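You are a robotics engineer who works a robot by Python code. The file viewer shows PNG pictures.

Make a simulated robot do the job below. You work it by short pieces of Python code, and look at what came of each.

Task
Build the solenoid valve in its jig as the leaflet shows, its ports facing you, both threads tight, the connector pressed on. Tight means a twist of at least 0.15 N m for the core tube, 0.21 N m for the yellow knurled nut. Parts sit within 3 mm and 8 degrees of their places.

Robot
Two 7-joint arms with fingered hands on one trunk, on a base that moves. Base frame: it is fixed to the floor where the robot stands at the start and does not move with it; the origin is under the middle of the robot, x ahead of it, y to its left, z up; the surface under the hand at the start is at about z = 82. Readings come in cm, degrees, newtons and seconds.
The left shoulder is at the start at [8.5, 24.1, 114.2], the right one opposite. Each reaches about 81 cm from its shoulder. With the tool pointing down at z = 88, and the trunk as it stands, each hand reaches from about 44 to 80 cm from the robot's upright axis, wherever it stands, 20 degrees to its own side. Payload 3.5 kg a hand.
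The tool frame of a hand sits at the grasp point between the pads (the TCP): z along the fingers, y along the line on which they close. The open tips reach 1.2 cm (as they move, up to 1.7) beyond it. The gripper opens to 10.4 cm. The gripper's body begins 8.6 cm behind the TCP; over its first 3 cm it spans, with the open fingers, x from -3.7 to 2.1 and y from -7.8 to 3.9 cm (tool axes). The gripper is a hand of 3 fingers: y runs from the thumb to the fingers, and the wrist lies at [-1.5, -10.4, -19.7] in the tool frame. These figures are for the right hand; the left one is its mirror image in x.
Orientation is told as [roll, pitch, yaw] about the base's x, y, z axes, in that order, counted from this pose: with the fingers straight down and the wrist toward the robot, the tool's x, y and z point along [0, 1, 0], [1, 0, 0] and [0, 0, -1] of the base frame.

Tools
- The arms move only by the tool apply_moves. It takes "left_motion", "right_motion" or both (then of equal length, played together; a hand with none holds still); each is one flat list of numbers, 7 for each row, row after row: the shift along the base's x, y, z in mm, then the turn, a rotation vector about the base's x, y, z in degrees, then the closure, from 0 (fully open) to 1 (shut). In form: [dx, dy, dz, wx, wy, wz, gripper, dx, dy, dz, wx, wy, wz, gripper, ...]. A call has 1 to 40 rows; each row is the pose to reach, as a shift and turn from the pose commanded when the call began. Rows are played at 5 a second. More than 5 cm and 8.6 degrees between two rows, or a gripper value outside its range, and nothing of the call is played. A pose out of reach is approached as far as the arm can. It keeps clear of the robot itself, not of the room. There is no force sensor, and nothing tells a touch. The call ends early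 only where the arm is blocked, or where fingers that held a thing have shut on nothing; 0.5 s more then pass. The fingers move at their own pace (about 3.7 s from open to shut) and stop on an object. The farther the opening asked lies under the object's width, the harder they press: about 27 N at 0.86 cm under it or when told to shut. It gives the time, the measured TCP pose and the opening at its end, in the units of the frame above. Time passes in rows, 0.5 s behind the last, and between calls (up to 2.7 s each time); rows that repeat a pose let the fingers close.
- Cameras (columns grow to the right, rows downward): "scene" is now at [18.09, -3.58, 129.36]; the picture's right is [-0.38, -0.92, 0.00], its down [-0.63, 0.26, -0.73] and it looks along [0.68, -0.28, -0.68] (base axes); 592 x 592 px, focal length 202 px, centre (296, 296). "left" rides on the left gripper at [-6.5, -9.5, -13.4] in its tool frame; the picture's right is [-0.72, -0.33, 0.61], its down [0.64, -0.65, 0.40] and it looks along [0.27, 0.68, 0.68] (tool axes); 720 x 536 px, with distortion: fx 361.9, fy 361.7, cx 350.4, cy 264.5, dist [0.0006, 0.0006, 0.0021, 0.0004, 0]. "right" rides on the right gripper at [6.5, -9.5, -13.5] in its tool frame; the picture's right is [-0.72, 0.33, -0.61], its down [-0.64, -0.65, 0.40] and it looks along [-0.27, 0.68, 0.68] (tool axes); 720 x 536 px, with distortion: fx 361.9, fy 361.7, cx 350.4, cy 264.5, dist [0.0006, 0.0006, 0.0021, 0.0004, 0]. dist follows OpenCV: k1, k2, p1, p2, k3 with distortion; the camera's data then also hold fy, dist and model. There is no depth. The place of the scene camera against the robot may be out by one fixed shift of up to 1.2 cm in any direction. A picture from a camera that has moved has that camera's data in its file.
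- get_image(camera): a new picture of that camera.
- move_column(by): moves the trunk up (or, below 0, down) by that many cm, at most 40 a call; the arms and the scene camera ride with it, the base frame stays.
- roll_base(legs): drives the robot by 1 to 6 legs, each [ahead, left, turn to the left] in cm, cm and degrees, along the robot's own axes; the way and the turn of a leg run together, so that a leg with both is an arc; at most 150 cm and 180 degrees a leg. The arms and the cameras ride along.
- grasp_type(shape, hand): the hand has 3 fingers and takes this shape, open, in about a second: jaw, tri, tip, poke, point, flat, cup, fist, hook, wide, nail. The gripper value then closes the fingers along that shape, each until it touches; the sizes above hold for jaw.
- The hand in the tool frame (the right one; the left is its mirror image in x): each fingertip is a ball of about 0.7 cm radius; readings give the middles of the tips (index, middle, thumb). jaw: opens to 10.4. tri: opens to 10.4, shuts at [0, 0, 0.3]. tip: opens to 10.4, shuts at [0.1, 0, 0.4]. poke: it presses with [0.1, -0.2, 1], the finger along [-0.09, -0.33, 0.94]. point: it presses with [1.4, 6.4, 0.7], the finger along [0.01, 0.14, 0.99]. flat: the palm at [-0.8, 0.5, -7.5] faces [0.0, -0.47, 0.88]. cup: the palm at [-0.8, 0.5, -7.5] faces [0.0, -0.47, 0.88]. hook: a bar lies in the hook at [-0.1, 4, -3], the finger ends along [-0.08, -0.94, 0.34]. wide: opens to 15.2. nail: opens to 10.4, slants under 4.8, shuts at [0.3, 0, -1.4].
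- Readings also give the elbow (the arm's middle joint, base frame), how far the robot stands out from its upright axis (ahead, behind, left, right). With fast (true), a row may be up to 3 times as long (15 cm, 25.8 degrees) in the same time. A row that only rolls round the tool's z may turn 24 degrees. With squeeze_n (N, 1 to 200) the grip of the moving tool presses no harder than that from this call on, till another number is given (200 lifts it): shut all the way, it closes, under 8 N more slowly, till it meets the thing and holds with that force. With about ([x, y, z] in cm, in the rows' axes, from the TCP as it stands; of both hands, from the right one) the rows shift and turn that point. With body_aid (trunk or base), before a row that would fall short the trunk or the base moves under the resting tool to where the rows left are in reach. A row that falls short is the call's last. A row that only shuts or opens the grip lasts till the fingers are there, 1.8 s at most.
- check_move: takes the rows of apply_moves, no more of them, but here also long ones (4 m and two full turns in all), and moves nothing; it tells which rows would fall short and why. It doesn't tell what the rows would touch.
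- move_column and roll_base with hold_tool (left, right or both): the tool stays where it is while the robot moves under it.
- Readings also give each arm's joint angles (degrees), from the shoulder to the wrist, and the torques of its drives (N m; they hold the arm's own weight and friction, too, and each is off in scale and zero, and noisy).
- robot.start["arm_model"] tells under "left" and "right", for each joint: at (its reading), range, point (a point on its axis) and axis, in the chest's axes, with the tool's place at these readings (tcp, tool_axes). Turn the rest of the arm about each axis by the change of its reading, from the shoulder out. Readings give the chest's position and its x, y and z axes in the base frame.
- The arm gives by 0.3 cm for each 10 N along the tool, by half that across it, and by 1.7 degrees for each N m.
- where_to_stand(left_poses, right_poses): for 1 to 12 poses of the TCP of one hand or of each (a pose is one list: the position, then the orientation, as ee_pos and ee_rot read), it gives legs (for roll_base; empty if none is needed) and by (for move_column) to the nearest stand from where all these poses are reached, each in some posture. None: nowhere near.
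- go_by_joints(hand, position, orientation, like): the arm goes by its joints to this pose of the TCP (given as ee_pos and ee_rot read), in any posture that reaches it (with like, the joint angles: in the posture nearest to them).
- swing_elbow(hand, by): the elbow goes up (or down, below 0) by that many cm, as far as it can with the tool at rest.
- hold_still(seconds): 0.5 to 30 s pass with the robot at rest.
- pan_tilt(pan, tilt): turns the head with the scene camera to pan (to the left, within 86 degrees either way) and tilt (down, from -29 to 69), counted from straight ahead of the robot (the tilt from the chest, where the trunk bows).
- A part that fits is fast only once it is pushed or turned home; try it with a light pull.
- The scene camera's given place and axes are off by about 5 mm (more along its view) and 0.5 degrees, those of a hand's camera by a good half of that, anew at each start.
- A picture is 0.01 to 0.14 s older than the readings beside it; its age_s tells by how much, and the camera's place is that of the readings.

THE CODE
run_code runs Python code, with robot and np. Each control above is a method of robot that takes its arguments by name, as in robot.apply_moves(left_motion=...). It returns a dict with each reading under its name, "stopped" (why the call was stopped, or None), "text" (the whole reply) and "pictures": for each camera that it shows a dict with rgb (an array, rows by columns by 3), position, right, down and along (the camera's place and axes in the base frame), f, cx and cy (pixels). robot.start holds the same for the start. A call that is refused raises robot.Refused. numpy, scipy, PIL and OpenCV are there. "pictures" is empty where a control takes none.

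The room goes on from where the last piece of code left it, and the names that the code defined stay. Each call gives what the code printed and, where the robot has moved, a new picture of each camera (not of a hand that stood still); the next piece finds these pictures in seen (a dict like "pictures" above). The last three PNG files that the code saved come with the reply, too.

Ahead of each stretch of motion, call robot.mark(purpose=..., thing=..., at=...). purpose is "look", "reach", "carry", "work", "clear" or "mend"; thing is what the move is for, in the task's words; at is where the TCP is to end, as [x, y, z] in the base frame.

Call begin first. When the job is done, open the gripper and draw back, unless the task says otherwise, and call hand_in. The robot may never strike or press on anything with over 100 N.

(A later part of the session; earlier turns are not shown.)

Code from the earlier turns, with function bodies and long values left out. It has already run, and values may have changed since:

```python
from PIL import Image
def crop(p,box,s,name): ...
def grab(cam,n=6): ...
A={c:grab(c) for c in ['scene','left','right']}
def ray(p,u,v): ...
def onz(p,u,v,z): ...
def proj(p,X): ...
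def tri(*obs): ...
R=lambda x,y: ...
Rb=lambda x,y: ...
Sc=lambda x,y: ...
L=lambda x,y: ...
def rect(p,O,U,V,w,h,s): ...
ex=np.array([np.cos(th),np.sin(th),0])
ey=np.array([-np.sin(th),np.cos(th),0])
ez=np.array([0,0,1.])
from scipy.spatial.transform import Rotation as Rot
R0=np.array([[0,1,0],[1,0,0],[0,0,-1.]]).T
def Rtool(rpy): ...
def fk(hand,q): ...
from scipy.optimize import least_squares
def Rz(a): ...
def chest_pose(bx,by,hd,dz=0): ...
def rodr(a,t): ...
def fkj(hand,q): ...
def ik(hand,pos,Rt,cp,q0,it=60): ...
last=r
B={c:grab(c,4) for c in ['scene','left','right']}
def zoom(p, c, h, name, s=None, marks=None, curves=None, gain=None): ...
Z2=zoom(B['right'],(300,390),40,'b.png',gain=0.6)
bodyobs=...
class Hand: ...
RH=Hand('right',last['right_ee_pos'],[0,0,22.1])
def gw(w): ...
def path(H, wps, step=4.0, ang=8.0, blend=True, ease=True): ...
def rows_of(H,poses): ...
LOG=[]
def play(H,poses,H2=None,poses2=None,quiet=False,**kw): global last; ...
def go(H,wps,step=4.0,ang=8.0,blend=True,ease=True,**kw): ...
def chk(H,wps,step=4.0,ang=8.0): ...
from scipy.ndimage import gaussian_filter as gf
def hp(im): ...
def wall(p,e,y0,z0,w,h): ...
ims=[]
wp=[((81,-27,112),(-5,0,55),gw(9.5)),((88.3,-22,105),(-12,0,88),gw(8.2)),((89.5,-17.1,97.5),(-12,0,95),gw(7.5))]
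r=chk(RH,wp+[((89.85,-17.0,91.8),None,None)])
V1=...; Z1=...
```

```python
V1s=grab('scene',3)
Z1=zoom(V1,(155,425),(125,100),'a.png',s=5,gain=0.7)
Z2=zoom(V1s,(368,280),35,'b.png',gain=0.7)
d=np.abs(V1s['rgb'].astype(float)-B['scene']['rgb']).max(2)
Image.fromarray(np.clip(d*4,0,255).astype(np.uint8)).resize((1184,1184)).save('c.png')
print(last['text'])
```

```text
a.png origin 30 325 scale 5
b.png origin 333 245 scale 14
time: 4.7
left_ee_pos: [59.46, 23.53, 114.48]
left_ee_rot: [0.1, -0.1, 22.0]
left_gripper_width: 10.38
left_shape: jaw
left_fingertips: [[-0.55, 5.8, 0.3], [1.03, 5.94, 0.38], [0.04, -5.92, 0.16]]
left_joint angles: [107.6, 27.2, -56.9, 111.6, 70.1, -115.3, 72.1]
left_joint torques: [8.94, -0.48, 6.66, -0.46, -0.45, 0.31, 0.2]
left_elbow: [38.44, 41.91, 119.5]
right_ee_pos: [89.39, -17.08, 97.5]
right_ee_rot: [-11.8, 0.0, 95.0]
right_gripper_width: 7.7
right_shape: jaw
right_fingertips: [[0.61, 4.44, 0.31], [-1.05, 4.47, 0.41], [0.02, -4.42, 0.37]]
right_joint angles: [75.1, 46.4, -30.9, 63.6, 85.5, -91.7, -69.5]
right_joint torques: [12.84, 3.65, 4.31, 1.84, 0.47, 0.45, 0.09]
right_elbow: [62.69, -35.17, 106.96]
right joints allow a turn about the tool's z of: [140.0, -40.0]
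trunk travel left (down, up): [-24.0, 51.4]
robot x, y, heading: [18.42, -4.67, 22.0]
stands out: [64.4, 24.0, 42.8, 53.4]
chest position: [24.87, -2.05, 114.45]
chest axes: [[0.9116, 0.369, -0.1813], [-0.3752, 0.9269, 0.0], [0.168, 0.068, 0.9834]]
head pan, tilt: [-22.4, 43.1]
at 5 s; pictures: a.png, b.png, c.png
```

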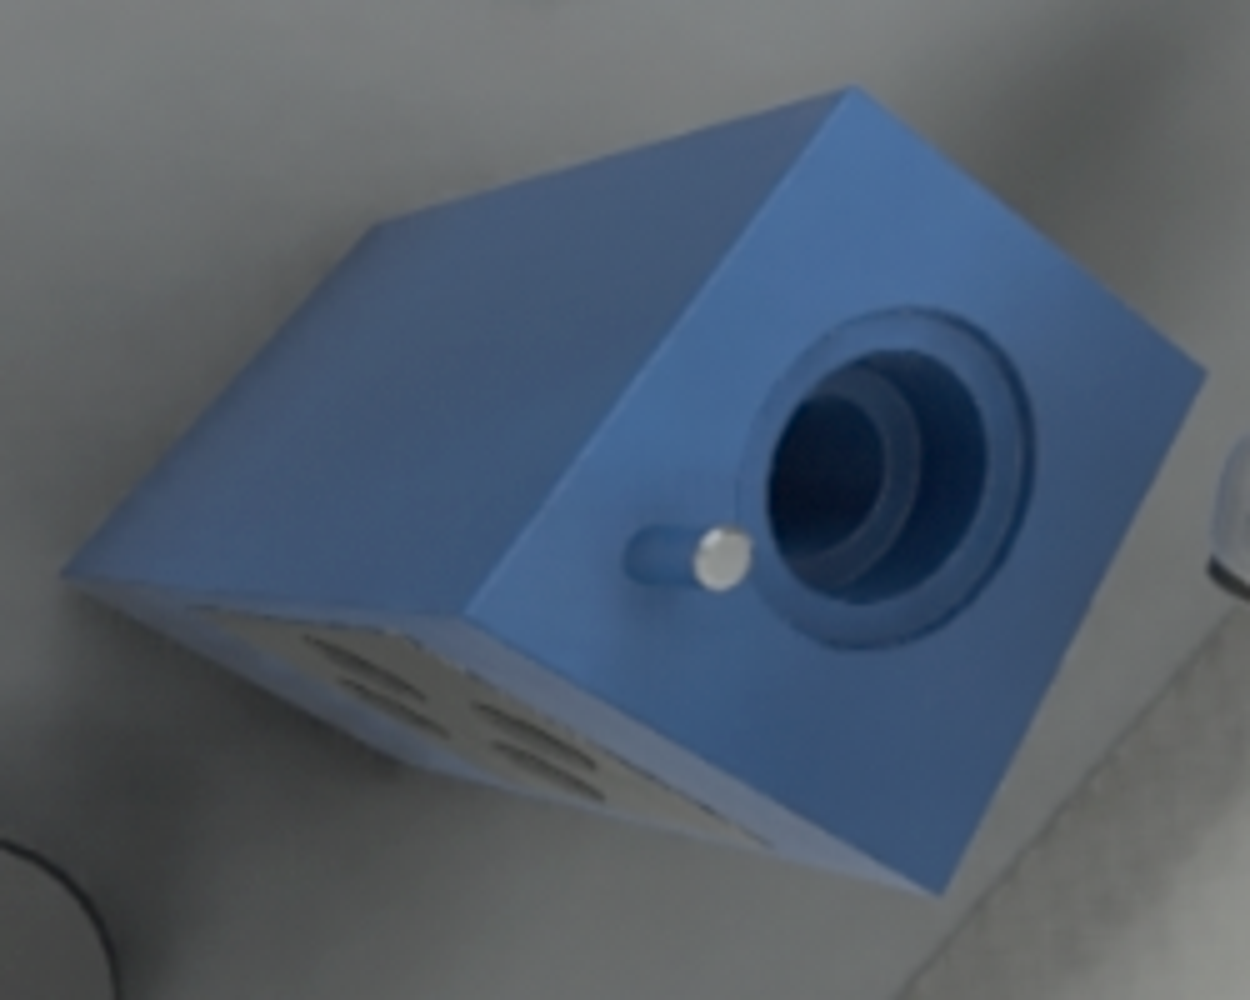

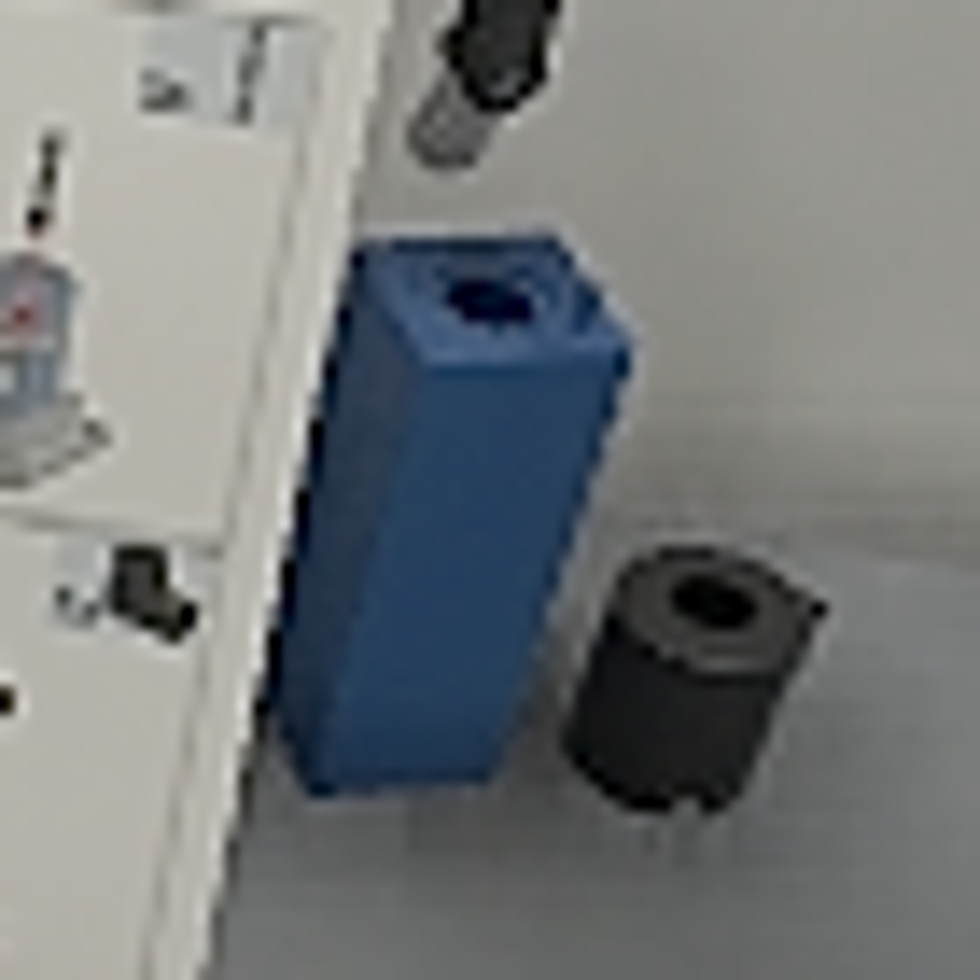

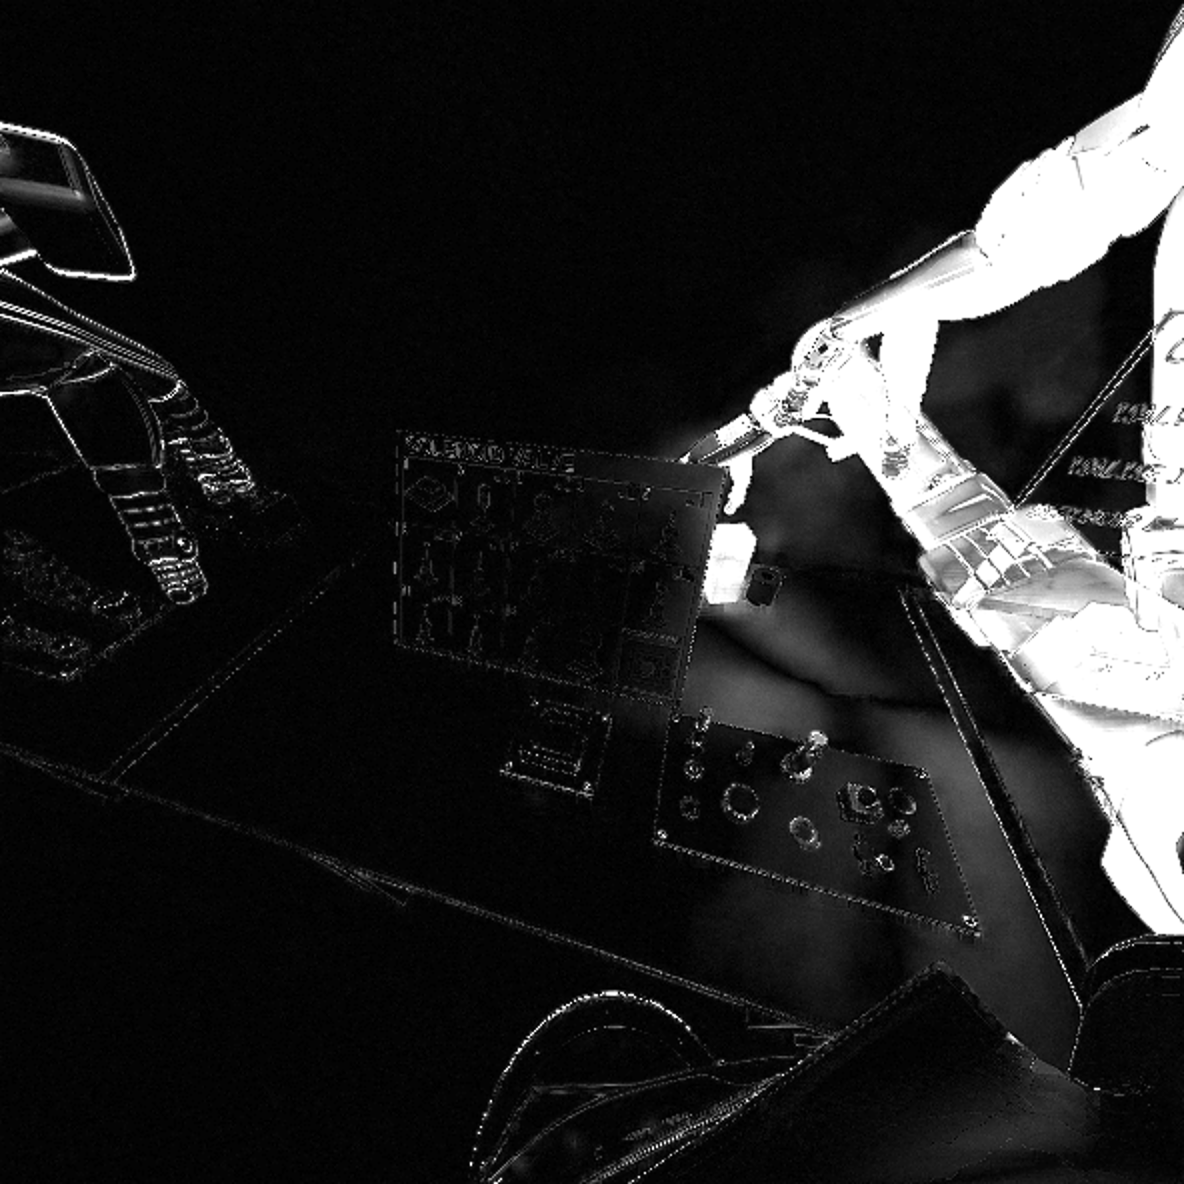

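```python
cor={'t_nl':(853,85),'t_fl':(1209,373),'t_fr':(944,897),'t_nr':(466,615),'b_nl':(372,228),'b_nr':(60,574),'b_fr':(405,763)}
sg={'nl':(-1,1),'fl':(1,1),'fr':(1,-1),'nr':(-1,-1)}
V1cor={k:Z1(*v)[1:] for k,v in cor.items()}
def bpt(x,k,zb): 
    a,b=sg[k[2:]]; return np.array([x[0],x[1],zb+(x[4] if k[0]=='t' else 0)])+Rz(x[2])@np.array([a*x[3]/2,b*x[3]/2,0])
for zb in (81.3,81.6,82):
    f=lambda x:np.concatenate([proj(V1,bpt(x,k,zb))[0]-V1cor[k] for k in cor])
    s=least_squares(f,[87,-22,5,4.6,12]); print(zb,s.x,np.abs(s.fun).max())
zt=82+s.x[4]
def circ(c,r,n=48,Rm=None):
    a=np.linspace(0,2*np.pi,n); q=r*np.stack([np.cos(a),np.sin(a),0*a],1)
    return np.asarray(c,float)+(q if Rm is None else q@Rm.T)
c=np.array([s.x[0],s.x[1],zt])
print('pin base',Rz(-s.x[2])@(onz(*Z1(650,555),zt)-c))
print(tri(Z1(853,85),Z2(420,362)),tri(Z1(466,615),Z2(636,352)))
zoom(V1,c,45,'a.png',gain=0.6,curves=[circ(c,1.2),circ(c-ez*.15,.9),circ(c-ez*1.35,.9),circ(c-ez*1.35,.65)]);
```

```text
81.3 [ 88.17 -22.48   5.97   4.58  12.66] 1.5490896029026544
81.6 [ 88.09 -22.53   5.97   4.53  12.52] 1.549089590135111
82 [ 87.99 -22.6    5.97   4.47  12.34] 1.5490895970264091
pin base [-1.39 -1.36  0.  ]
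(array([ 85.37, -20.75,  94.36]), [0.17, 0.17]) (array([ 85.77, -25.28,  94.38]), [0.3, 0.3])
a.png origin 164 375 scale 11
at 5 s; pictures: a.png
```

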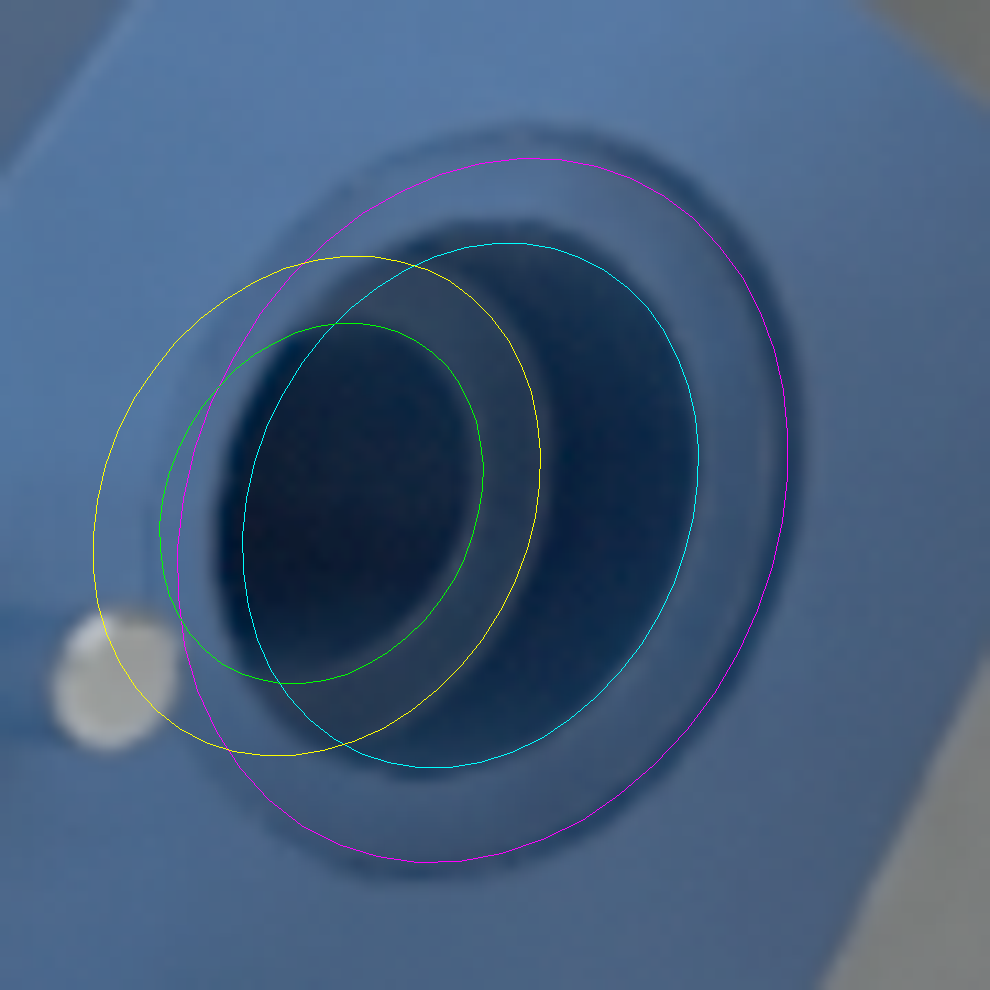

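```python
robot.mark(purpose='reach',thing='valve body',at=[87.85,-22.6,92.3])
go(RH,[((87.85,-22.6,97.3),(-12,0,95.6),None),((87.85,-22.6,92.3),None,None)],step=2.5)
V2=grab('right',3)
def tips(r,H): return [H.p+H.R@np.array(t) for t in r[H.n+'_fingertips']]
Z1=zoom(V2,(260,340),(170,130),'a.png',s=4,gain=0.7,marks=[bpt(s.x,k,82) for k in cor]+tips(last,RH))
```

```text
right t 6.3 cmd [ 87.85 -22.6   92.3  -12.     0.    95.6    0.28] 
   meas [87.96, -22.44, 92.51] [-11.8, 0.1, 95.4] w 7.66 
   tips [[0.61, 4.44, 0.31], [-1.05, 4.47, 0.41], [-0.01, -4.44, 0.48]] 
   q [63.3, 53.4, -26.4, 67.0, 89.8, -88.5, -76.4] tq [11.86, 5.26, 4.51, 1.34, 0.46, 0.32, -0.02] elbow [59.99, -38.93, 104.97]
a.png origin 90 210 scale 4
at 6 s; pictures: scene, right, a.png
```

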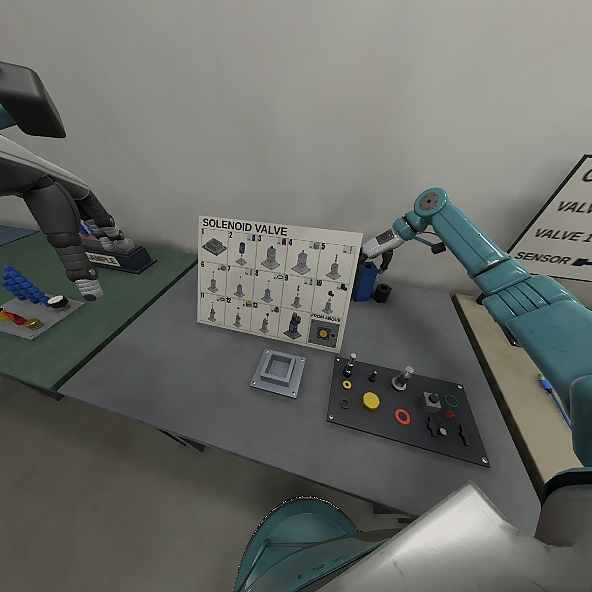

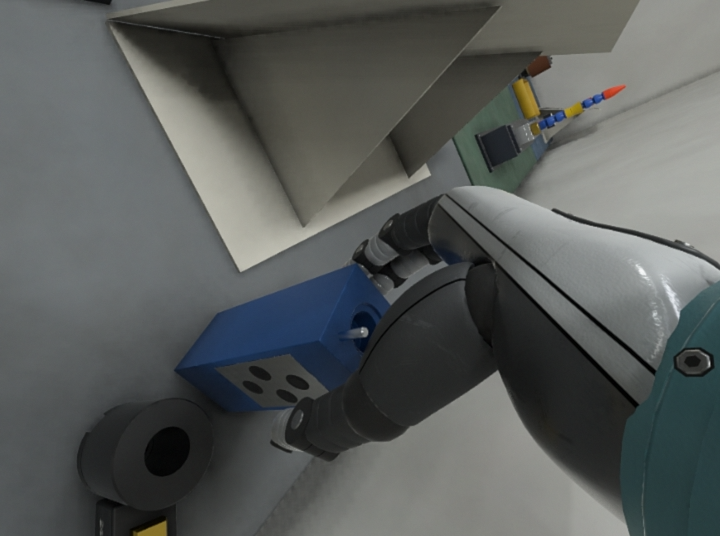

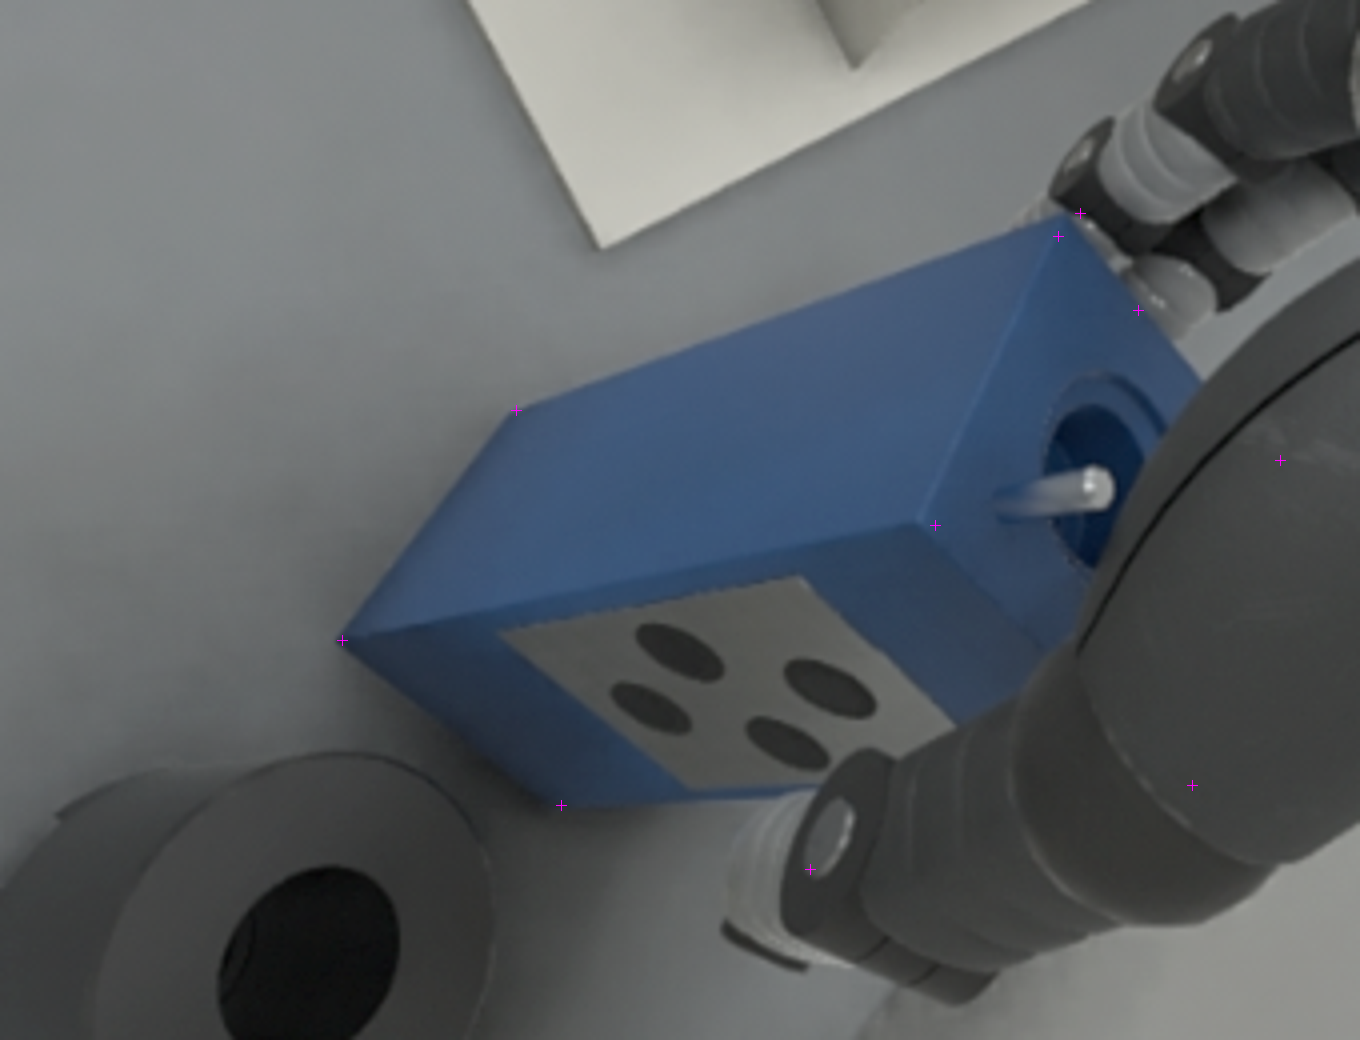

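```python
def grip(H,g,n=1,**kw):
    q=np.r_[H.p,H.rpy(),g]; q[5]=H.yaw
    return play(H,[q]*n,**kw)
grip(RH,1.0,1)
V3=grab('right',3)
Z1=zoom(V3,(260,340),(170,130),'a.png',s=4,gain=0.7,marks=[bpt(s.x,k,82) for k in cor]+tips(last,RH))
wp=[((87.5,-23,98.5),None,None),((76,-27,104),(-12,0,75),None),((63,-19,105),(-12,0,35),None),((60.5,-6,104.5),(-12,0,0),None),((61.4,3,99),(-12,0,-15.3),None)]
chk(RH,wp+[((61.4,3,92.8),None,None)],step=4.5)
Z2=zoom(A['left'],(527,285),65,'b.png')
Z3=zoom(V1s,(278,373),35,'c.png')
```

```text
right t 8.5 cmd [ 87.85 -22.6   92.3  -12.     0.    95.6    1.  ] 
   meas [87.94, -22.45, 92.5] [-11.8, 0.1, 95.4] w 3.96 
   tips [[0.59, 2.86, 0.41], [-1.17, 2.86, 0.42], [-0.01, -2.68, 0.24]] 
   q [63.3, 53.4, -26.4, 67.0, 89.8, -88.5, -76.4] tq [12.35, 5.15, 4.4, 1.83, 0.45, 0.41, 0.07] elbow [59.99, -38.93, 104.97]
a.png origin 90 210 scale 4
19 right hand would fall short: row 9, 10, 11, 12, 13, 14, 15, 16, 17, 18, 19 (row 9: joint 4 at its end (1 is at the shoulder); short by 0.7 cm and 2.0 degrees; another posture of the arm reaches the last pose; with body_aid the robot looks for a place from which the rows are in reach)
right fingertips at the last pose, as now bent (base frame): [[64.3, 2.8, 92.3], [63.8, 1.2, 92.6], [58.8, 3.7, 92.5]]
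b.png origin 462 220 scale 7
c.png origin 243 338 scale 14
at 8 s; pictures: scene, right, a.png, b.png, c.png
```

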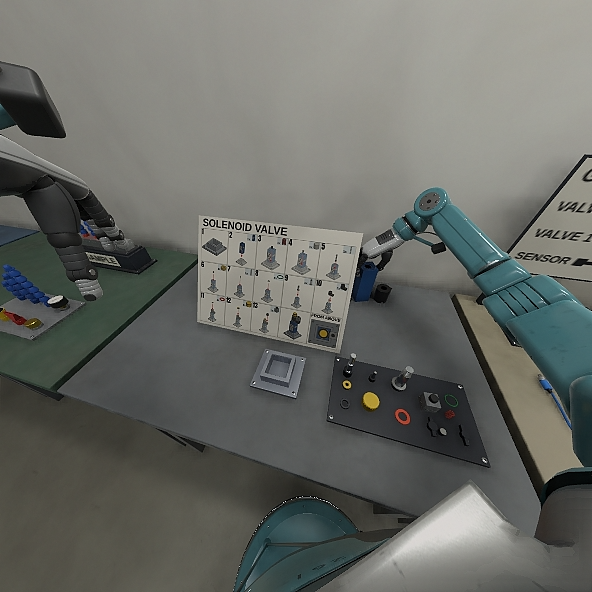

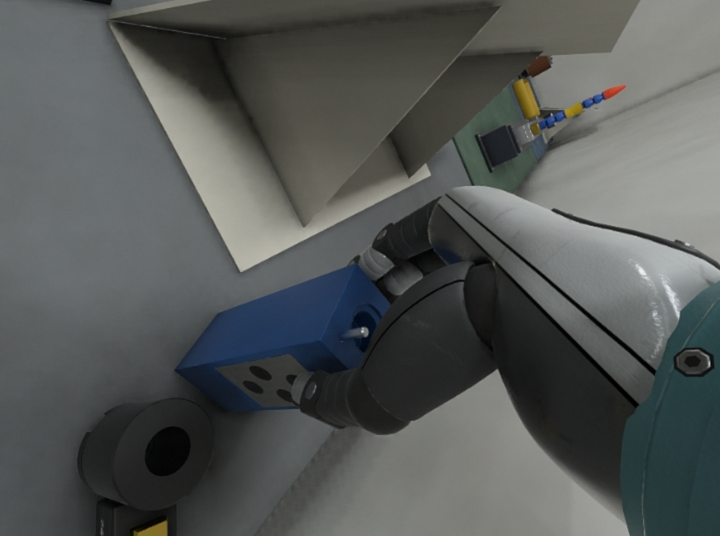

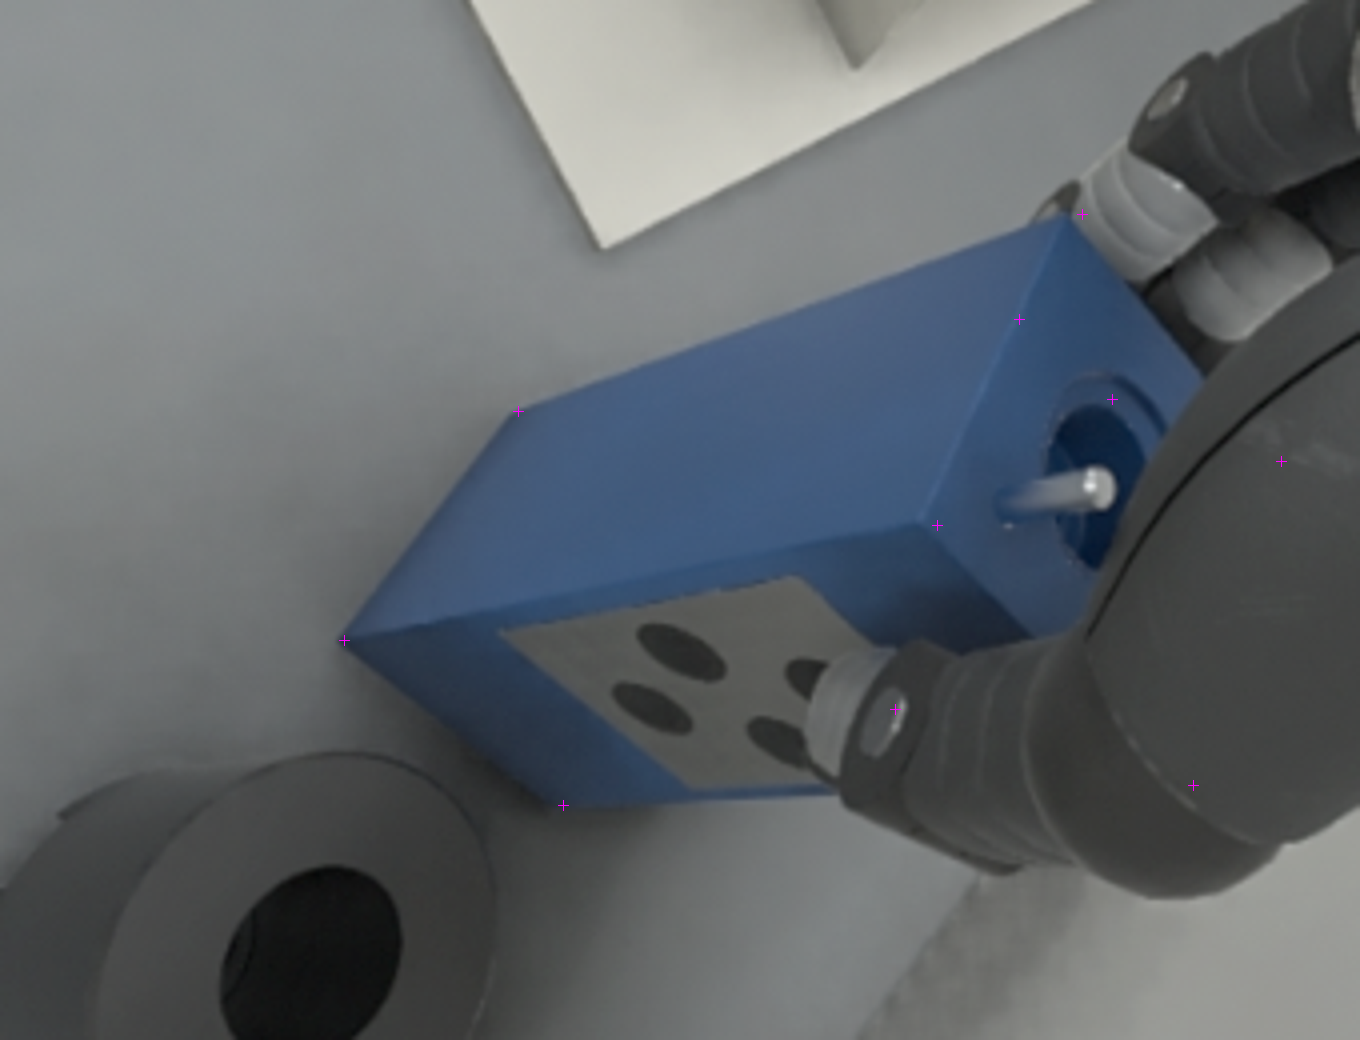

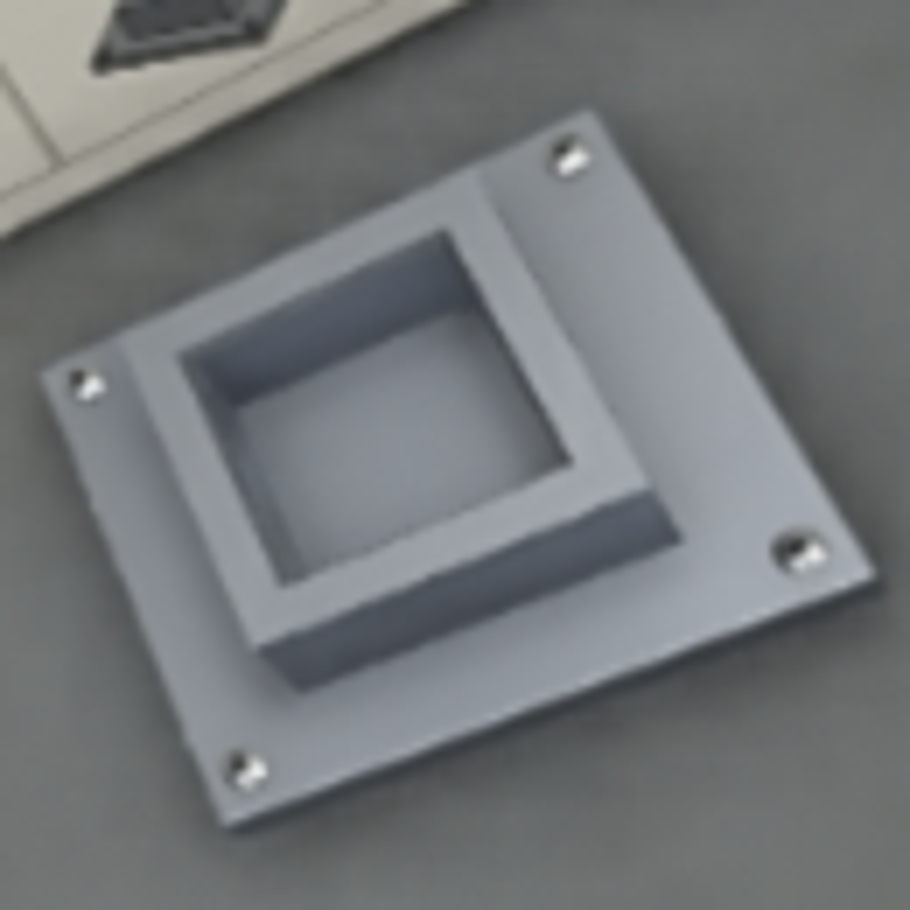

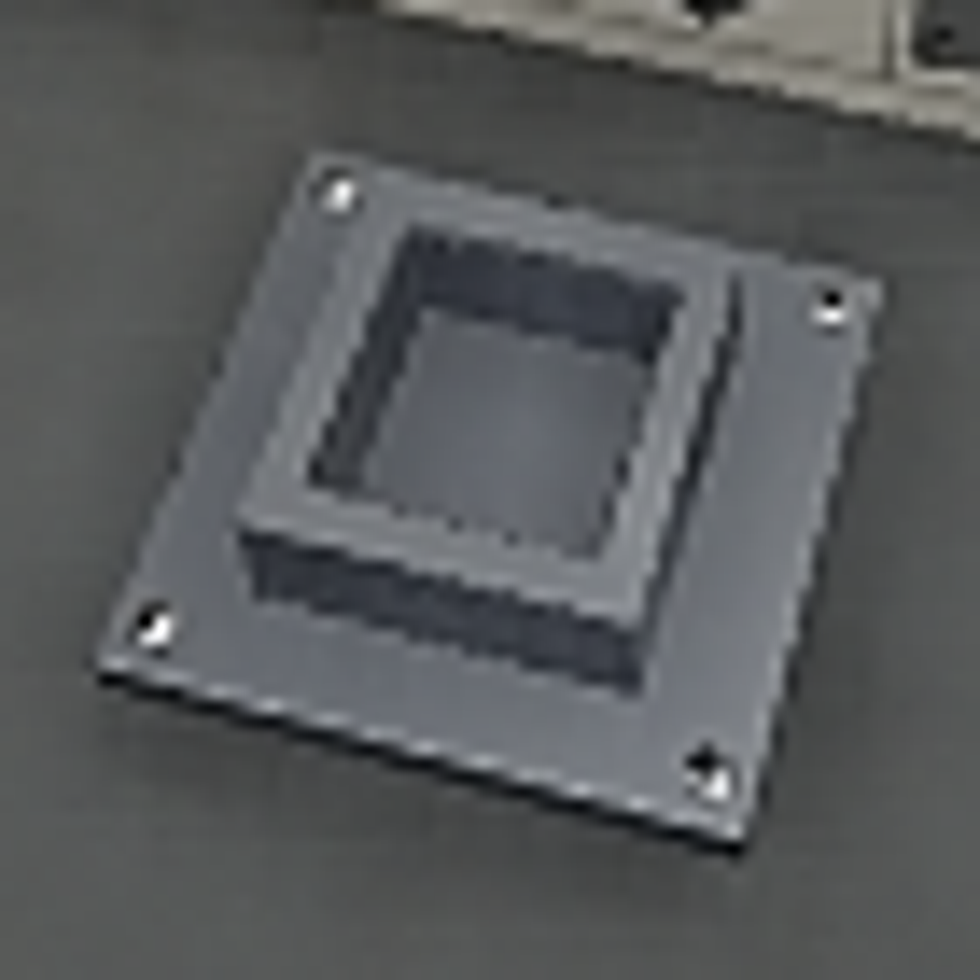

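```python
jo={'fl':[Z2(178,353),Z3(410,222)],'fr':[Z2(447,229),Z3(686,288)],'nr':[Z2(574,463),Z3(600,560)],'nl':[Z2(281,587),Z3(303,482)],'o_nl':[Z2(258,647),Z3(234,524)],'o_nr':[Z2(650,486),Z3(645,626)],'ob_nl':[Z2(302,692),Z3(256,594)],'ob_nr':[Z2(684,541),Z3(638,695)]}
JP={k:tri(*o)[0] for k,o in jo.items()}
for k,o in jo.items(): print(k,*tri(*o))
print([np.linalg.norm(JP[a]-JP[b]).round(2) for a,b in (('fl','fr'),('fr','nr'),('nr','nl'),('nl','fl'))],np.mean([JP[k] for k in('fl','fr','nr','nl')],0))
robot.mark(purpose='carry',thing='valve body',at=[61.4,3,92.8])
go(RH,[((87.5,-22.8,98.5),None,None),((82,-25.5,102),(-12,0,88),None),((72,-25.5,103.5),(-12,0,70),None)],step=4)
V4=grab('right',3)
```

```text
fl [63.19  4.59 86.4 ] [0.36, 0.36]
fr [62.33 -0.13 85.68] [0.35, 0.35]
nr [57.44  1.15 86.03] [0.36, 0.36]
nl [58.4   5.85 86.67] [0.34, 0.34]
o_nl [57.37  6.7  87.5 ] [0.37, 0.37]
o_nr [57.02  0.47 84.62] [0.37, 0.37]
ob_nl [57.79  6.81 84.21] [0.39, 0.39]
ob_nr [56.48  0.6  83.36] [0.38, 0.38]
[np.float64(4.85), np.float64(5.07), np.float64(4.84), np.float64(4.96)] [60.34  2.86 86.2 ]
right t 10.4 cmd [ 72.  -25.5 103.5 -12.    0.   70.    1. ] 
   meas [72.24, -25.43, 103.53] [-11.7, 0.1, 69.9] w 3.68 
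   tips [[0.59, 2.86, 0.41], [-1.04, 2.67, 0.43], [0.27, -2.64, 0.2]] 
   q [45.9, 108.0, -27.3, 121.4, 115.7, -52.6, -32.7] tq [10.23, 9.23, 11.23, -4.77, 0.65, 2.39, 0.03] elbow [44.32, -51.59, 122.04]
at 10 s; pictures: scene, right
```

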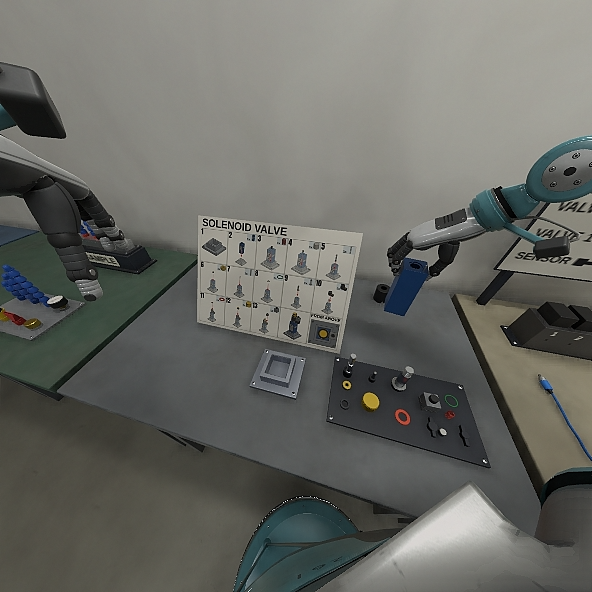

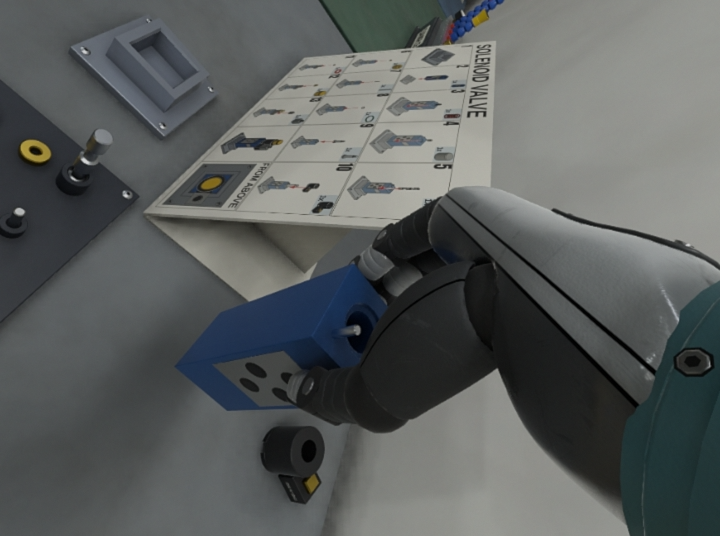

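```python
r=robot.move_column(by=20,hold_tool='right'); last=r; print(r['text'])
V5=grab('right',3)
wp=[((63,-19,104.5),(-12,0,40),None),((60.3,-6,104),(-12,0,3),None),((61.2,2.8,99),(-12,0,-15.3),None)]
chk(RH,wp+[((61.2,2.8,92.8),None,None)],step=4)
Z1=zoom(V5,(280,335),(120,90),'a.png',s=5,gain=0.7)
Z2=zoom(V5,(115,120),(115,115),'b.png',s=5,gain=0.8)
```

```text
time: 13.9
left_ee_pos: [59.56, 23.38, 134.33]
left_ee_rot: [0.0, 0.1, 22.0]
left_gripper_width: 10.38
left_shape: jaw
left_fingertips: [[-0.55, 5.8, 0.3], [1.03, 5.94, 0.38], [0.04, -5.92, 0.16]]
left_joint angles: [94.2, 22.5, -52.0, 101.3, 59.5, -115.2, 60.7]
left_joint torques: [10.52, -0.16, 6.81, -0.04, -0.35, 0.34, 0.13]
left_elbow: [36.13, 38.7, 136.71]
right_ee_pos: [72.38, -25.4, 103.42]
right_ee_rot: [-11.7, 0.0, 70.0]
right_gripper_width: 3.68
right_shape: jaw
right_fingertips: [[0.52, 2.81, 0.38], [-1.04, 2.67, 0.43], [0.27, -2.64, 0.2]]
right_joint angles: [27.3, 85.2, -43.1, 110.5, 87.5, -36.5, -32.2]
right_joint torques: [13.64, 11.32, 12.35, 1.36, 0.52, 2.44, 0.11]
right_elbow: [45.77, -51.97, 131.15]
trunk travel left (down, up): [-44.0, 31.4]
robot x, y, heading: [18.42, -4.67, 22.0]
stands out: [55.9, 24.0, 40.5, 60.4]
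chest position: [20.37, -3.95, 134.46]
chest axes: [[0.926, 0.3749, -0.045], [-0.3753, 0.9269, 0.0009], [0.042, 0.0161, 0.999]]
head pan, tilt: [-22.4, 43.1]
14 every row is in reach
right fingertips at the last pose, as now bent (base frame): [[64.2, 2.6, 92.5], [63.6, 1.1, 92.8], [58.8, 3.8, 92.6]]
a.png origin 160 245 scale 5
b.png origin 0 5 scale 5
at 14 s; pictures: scene, left, a.png, b.png
```

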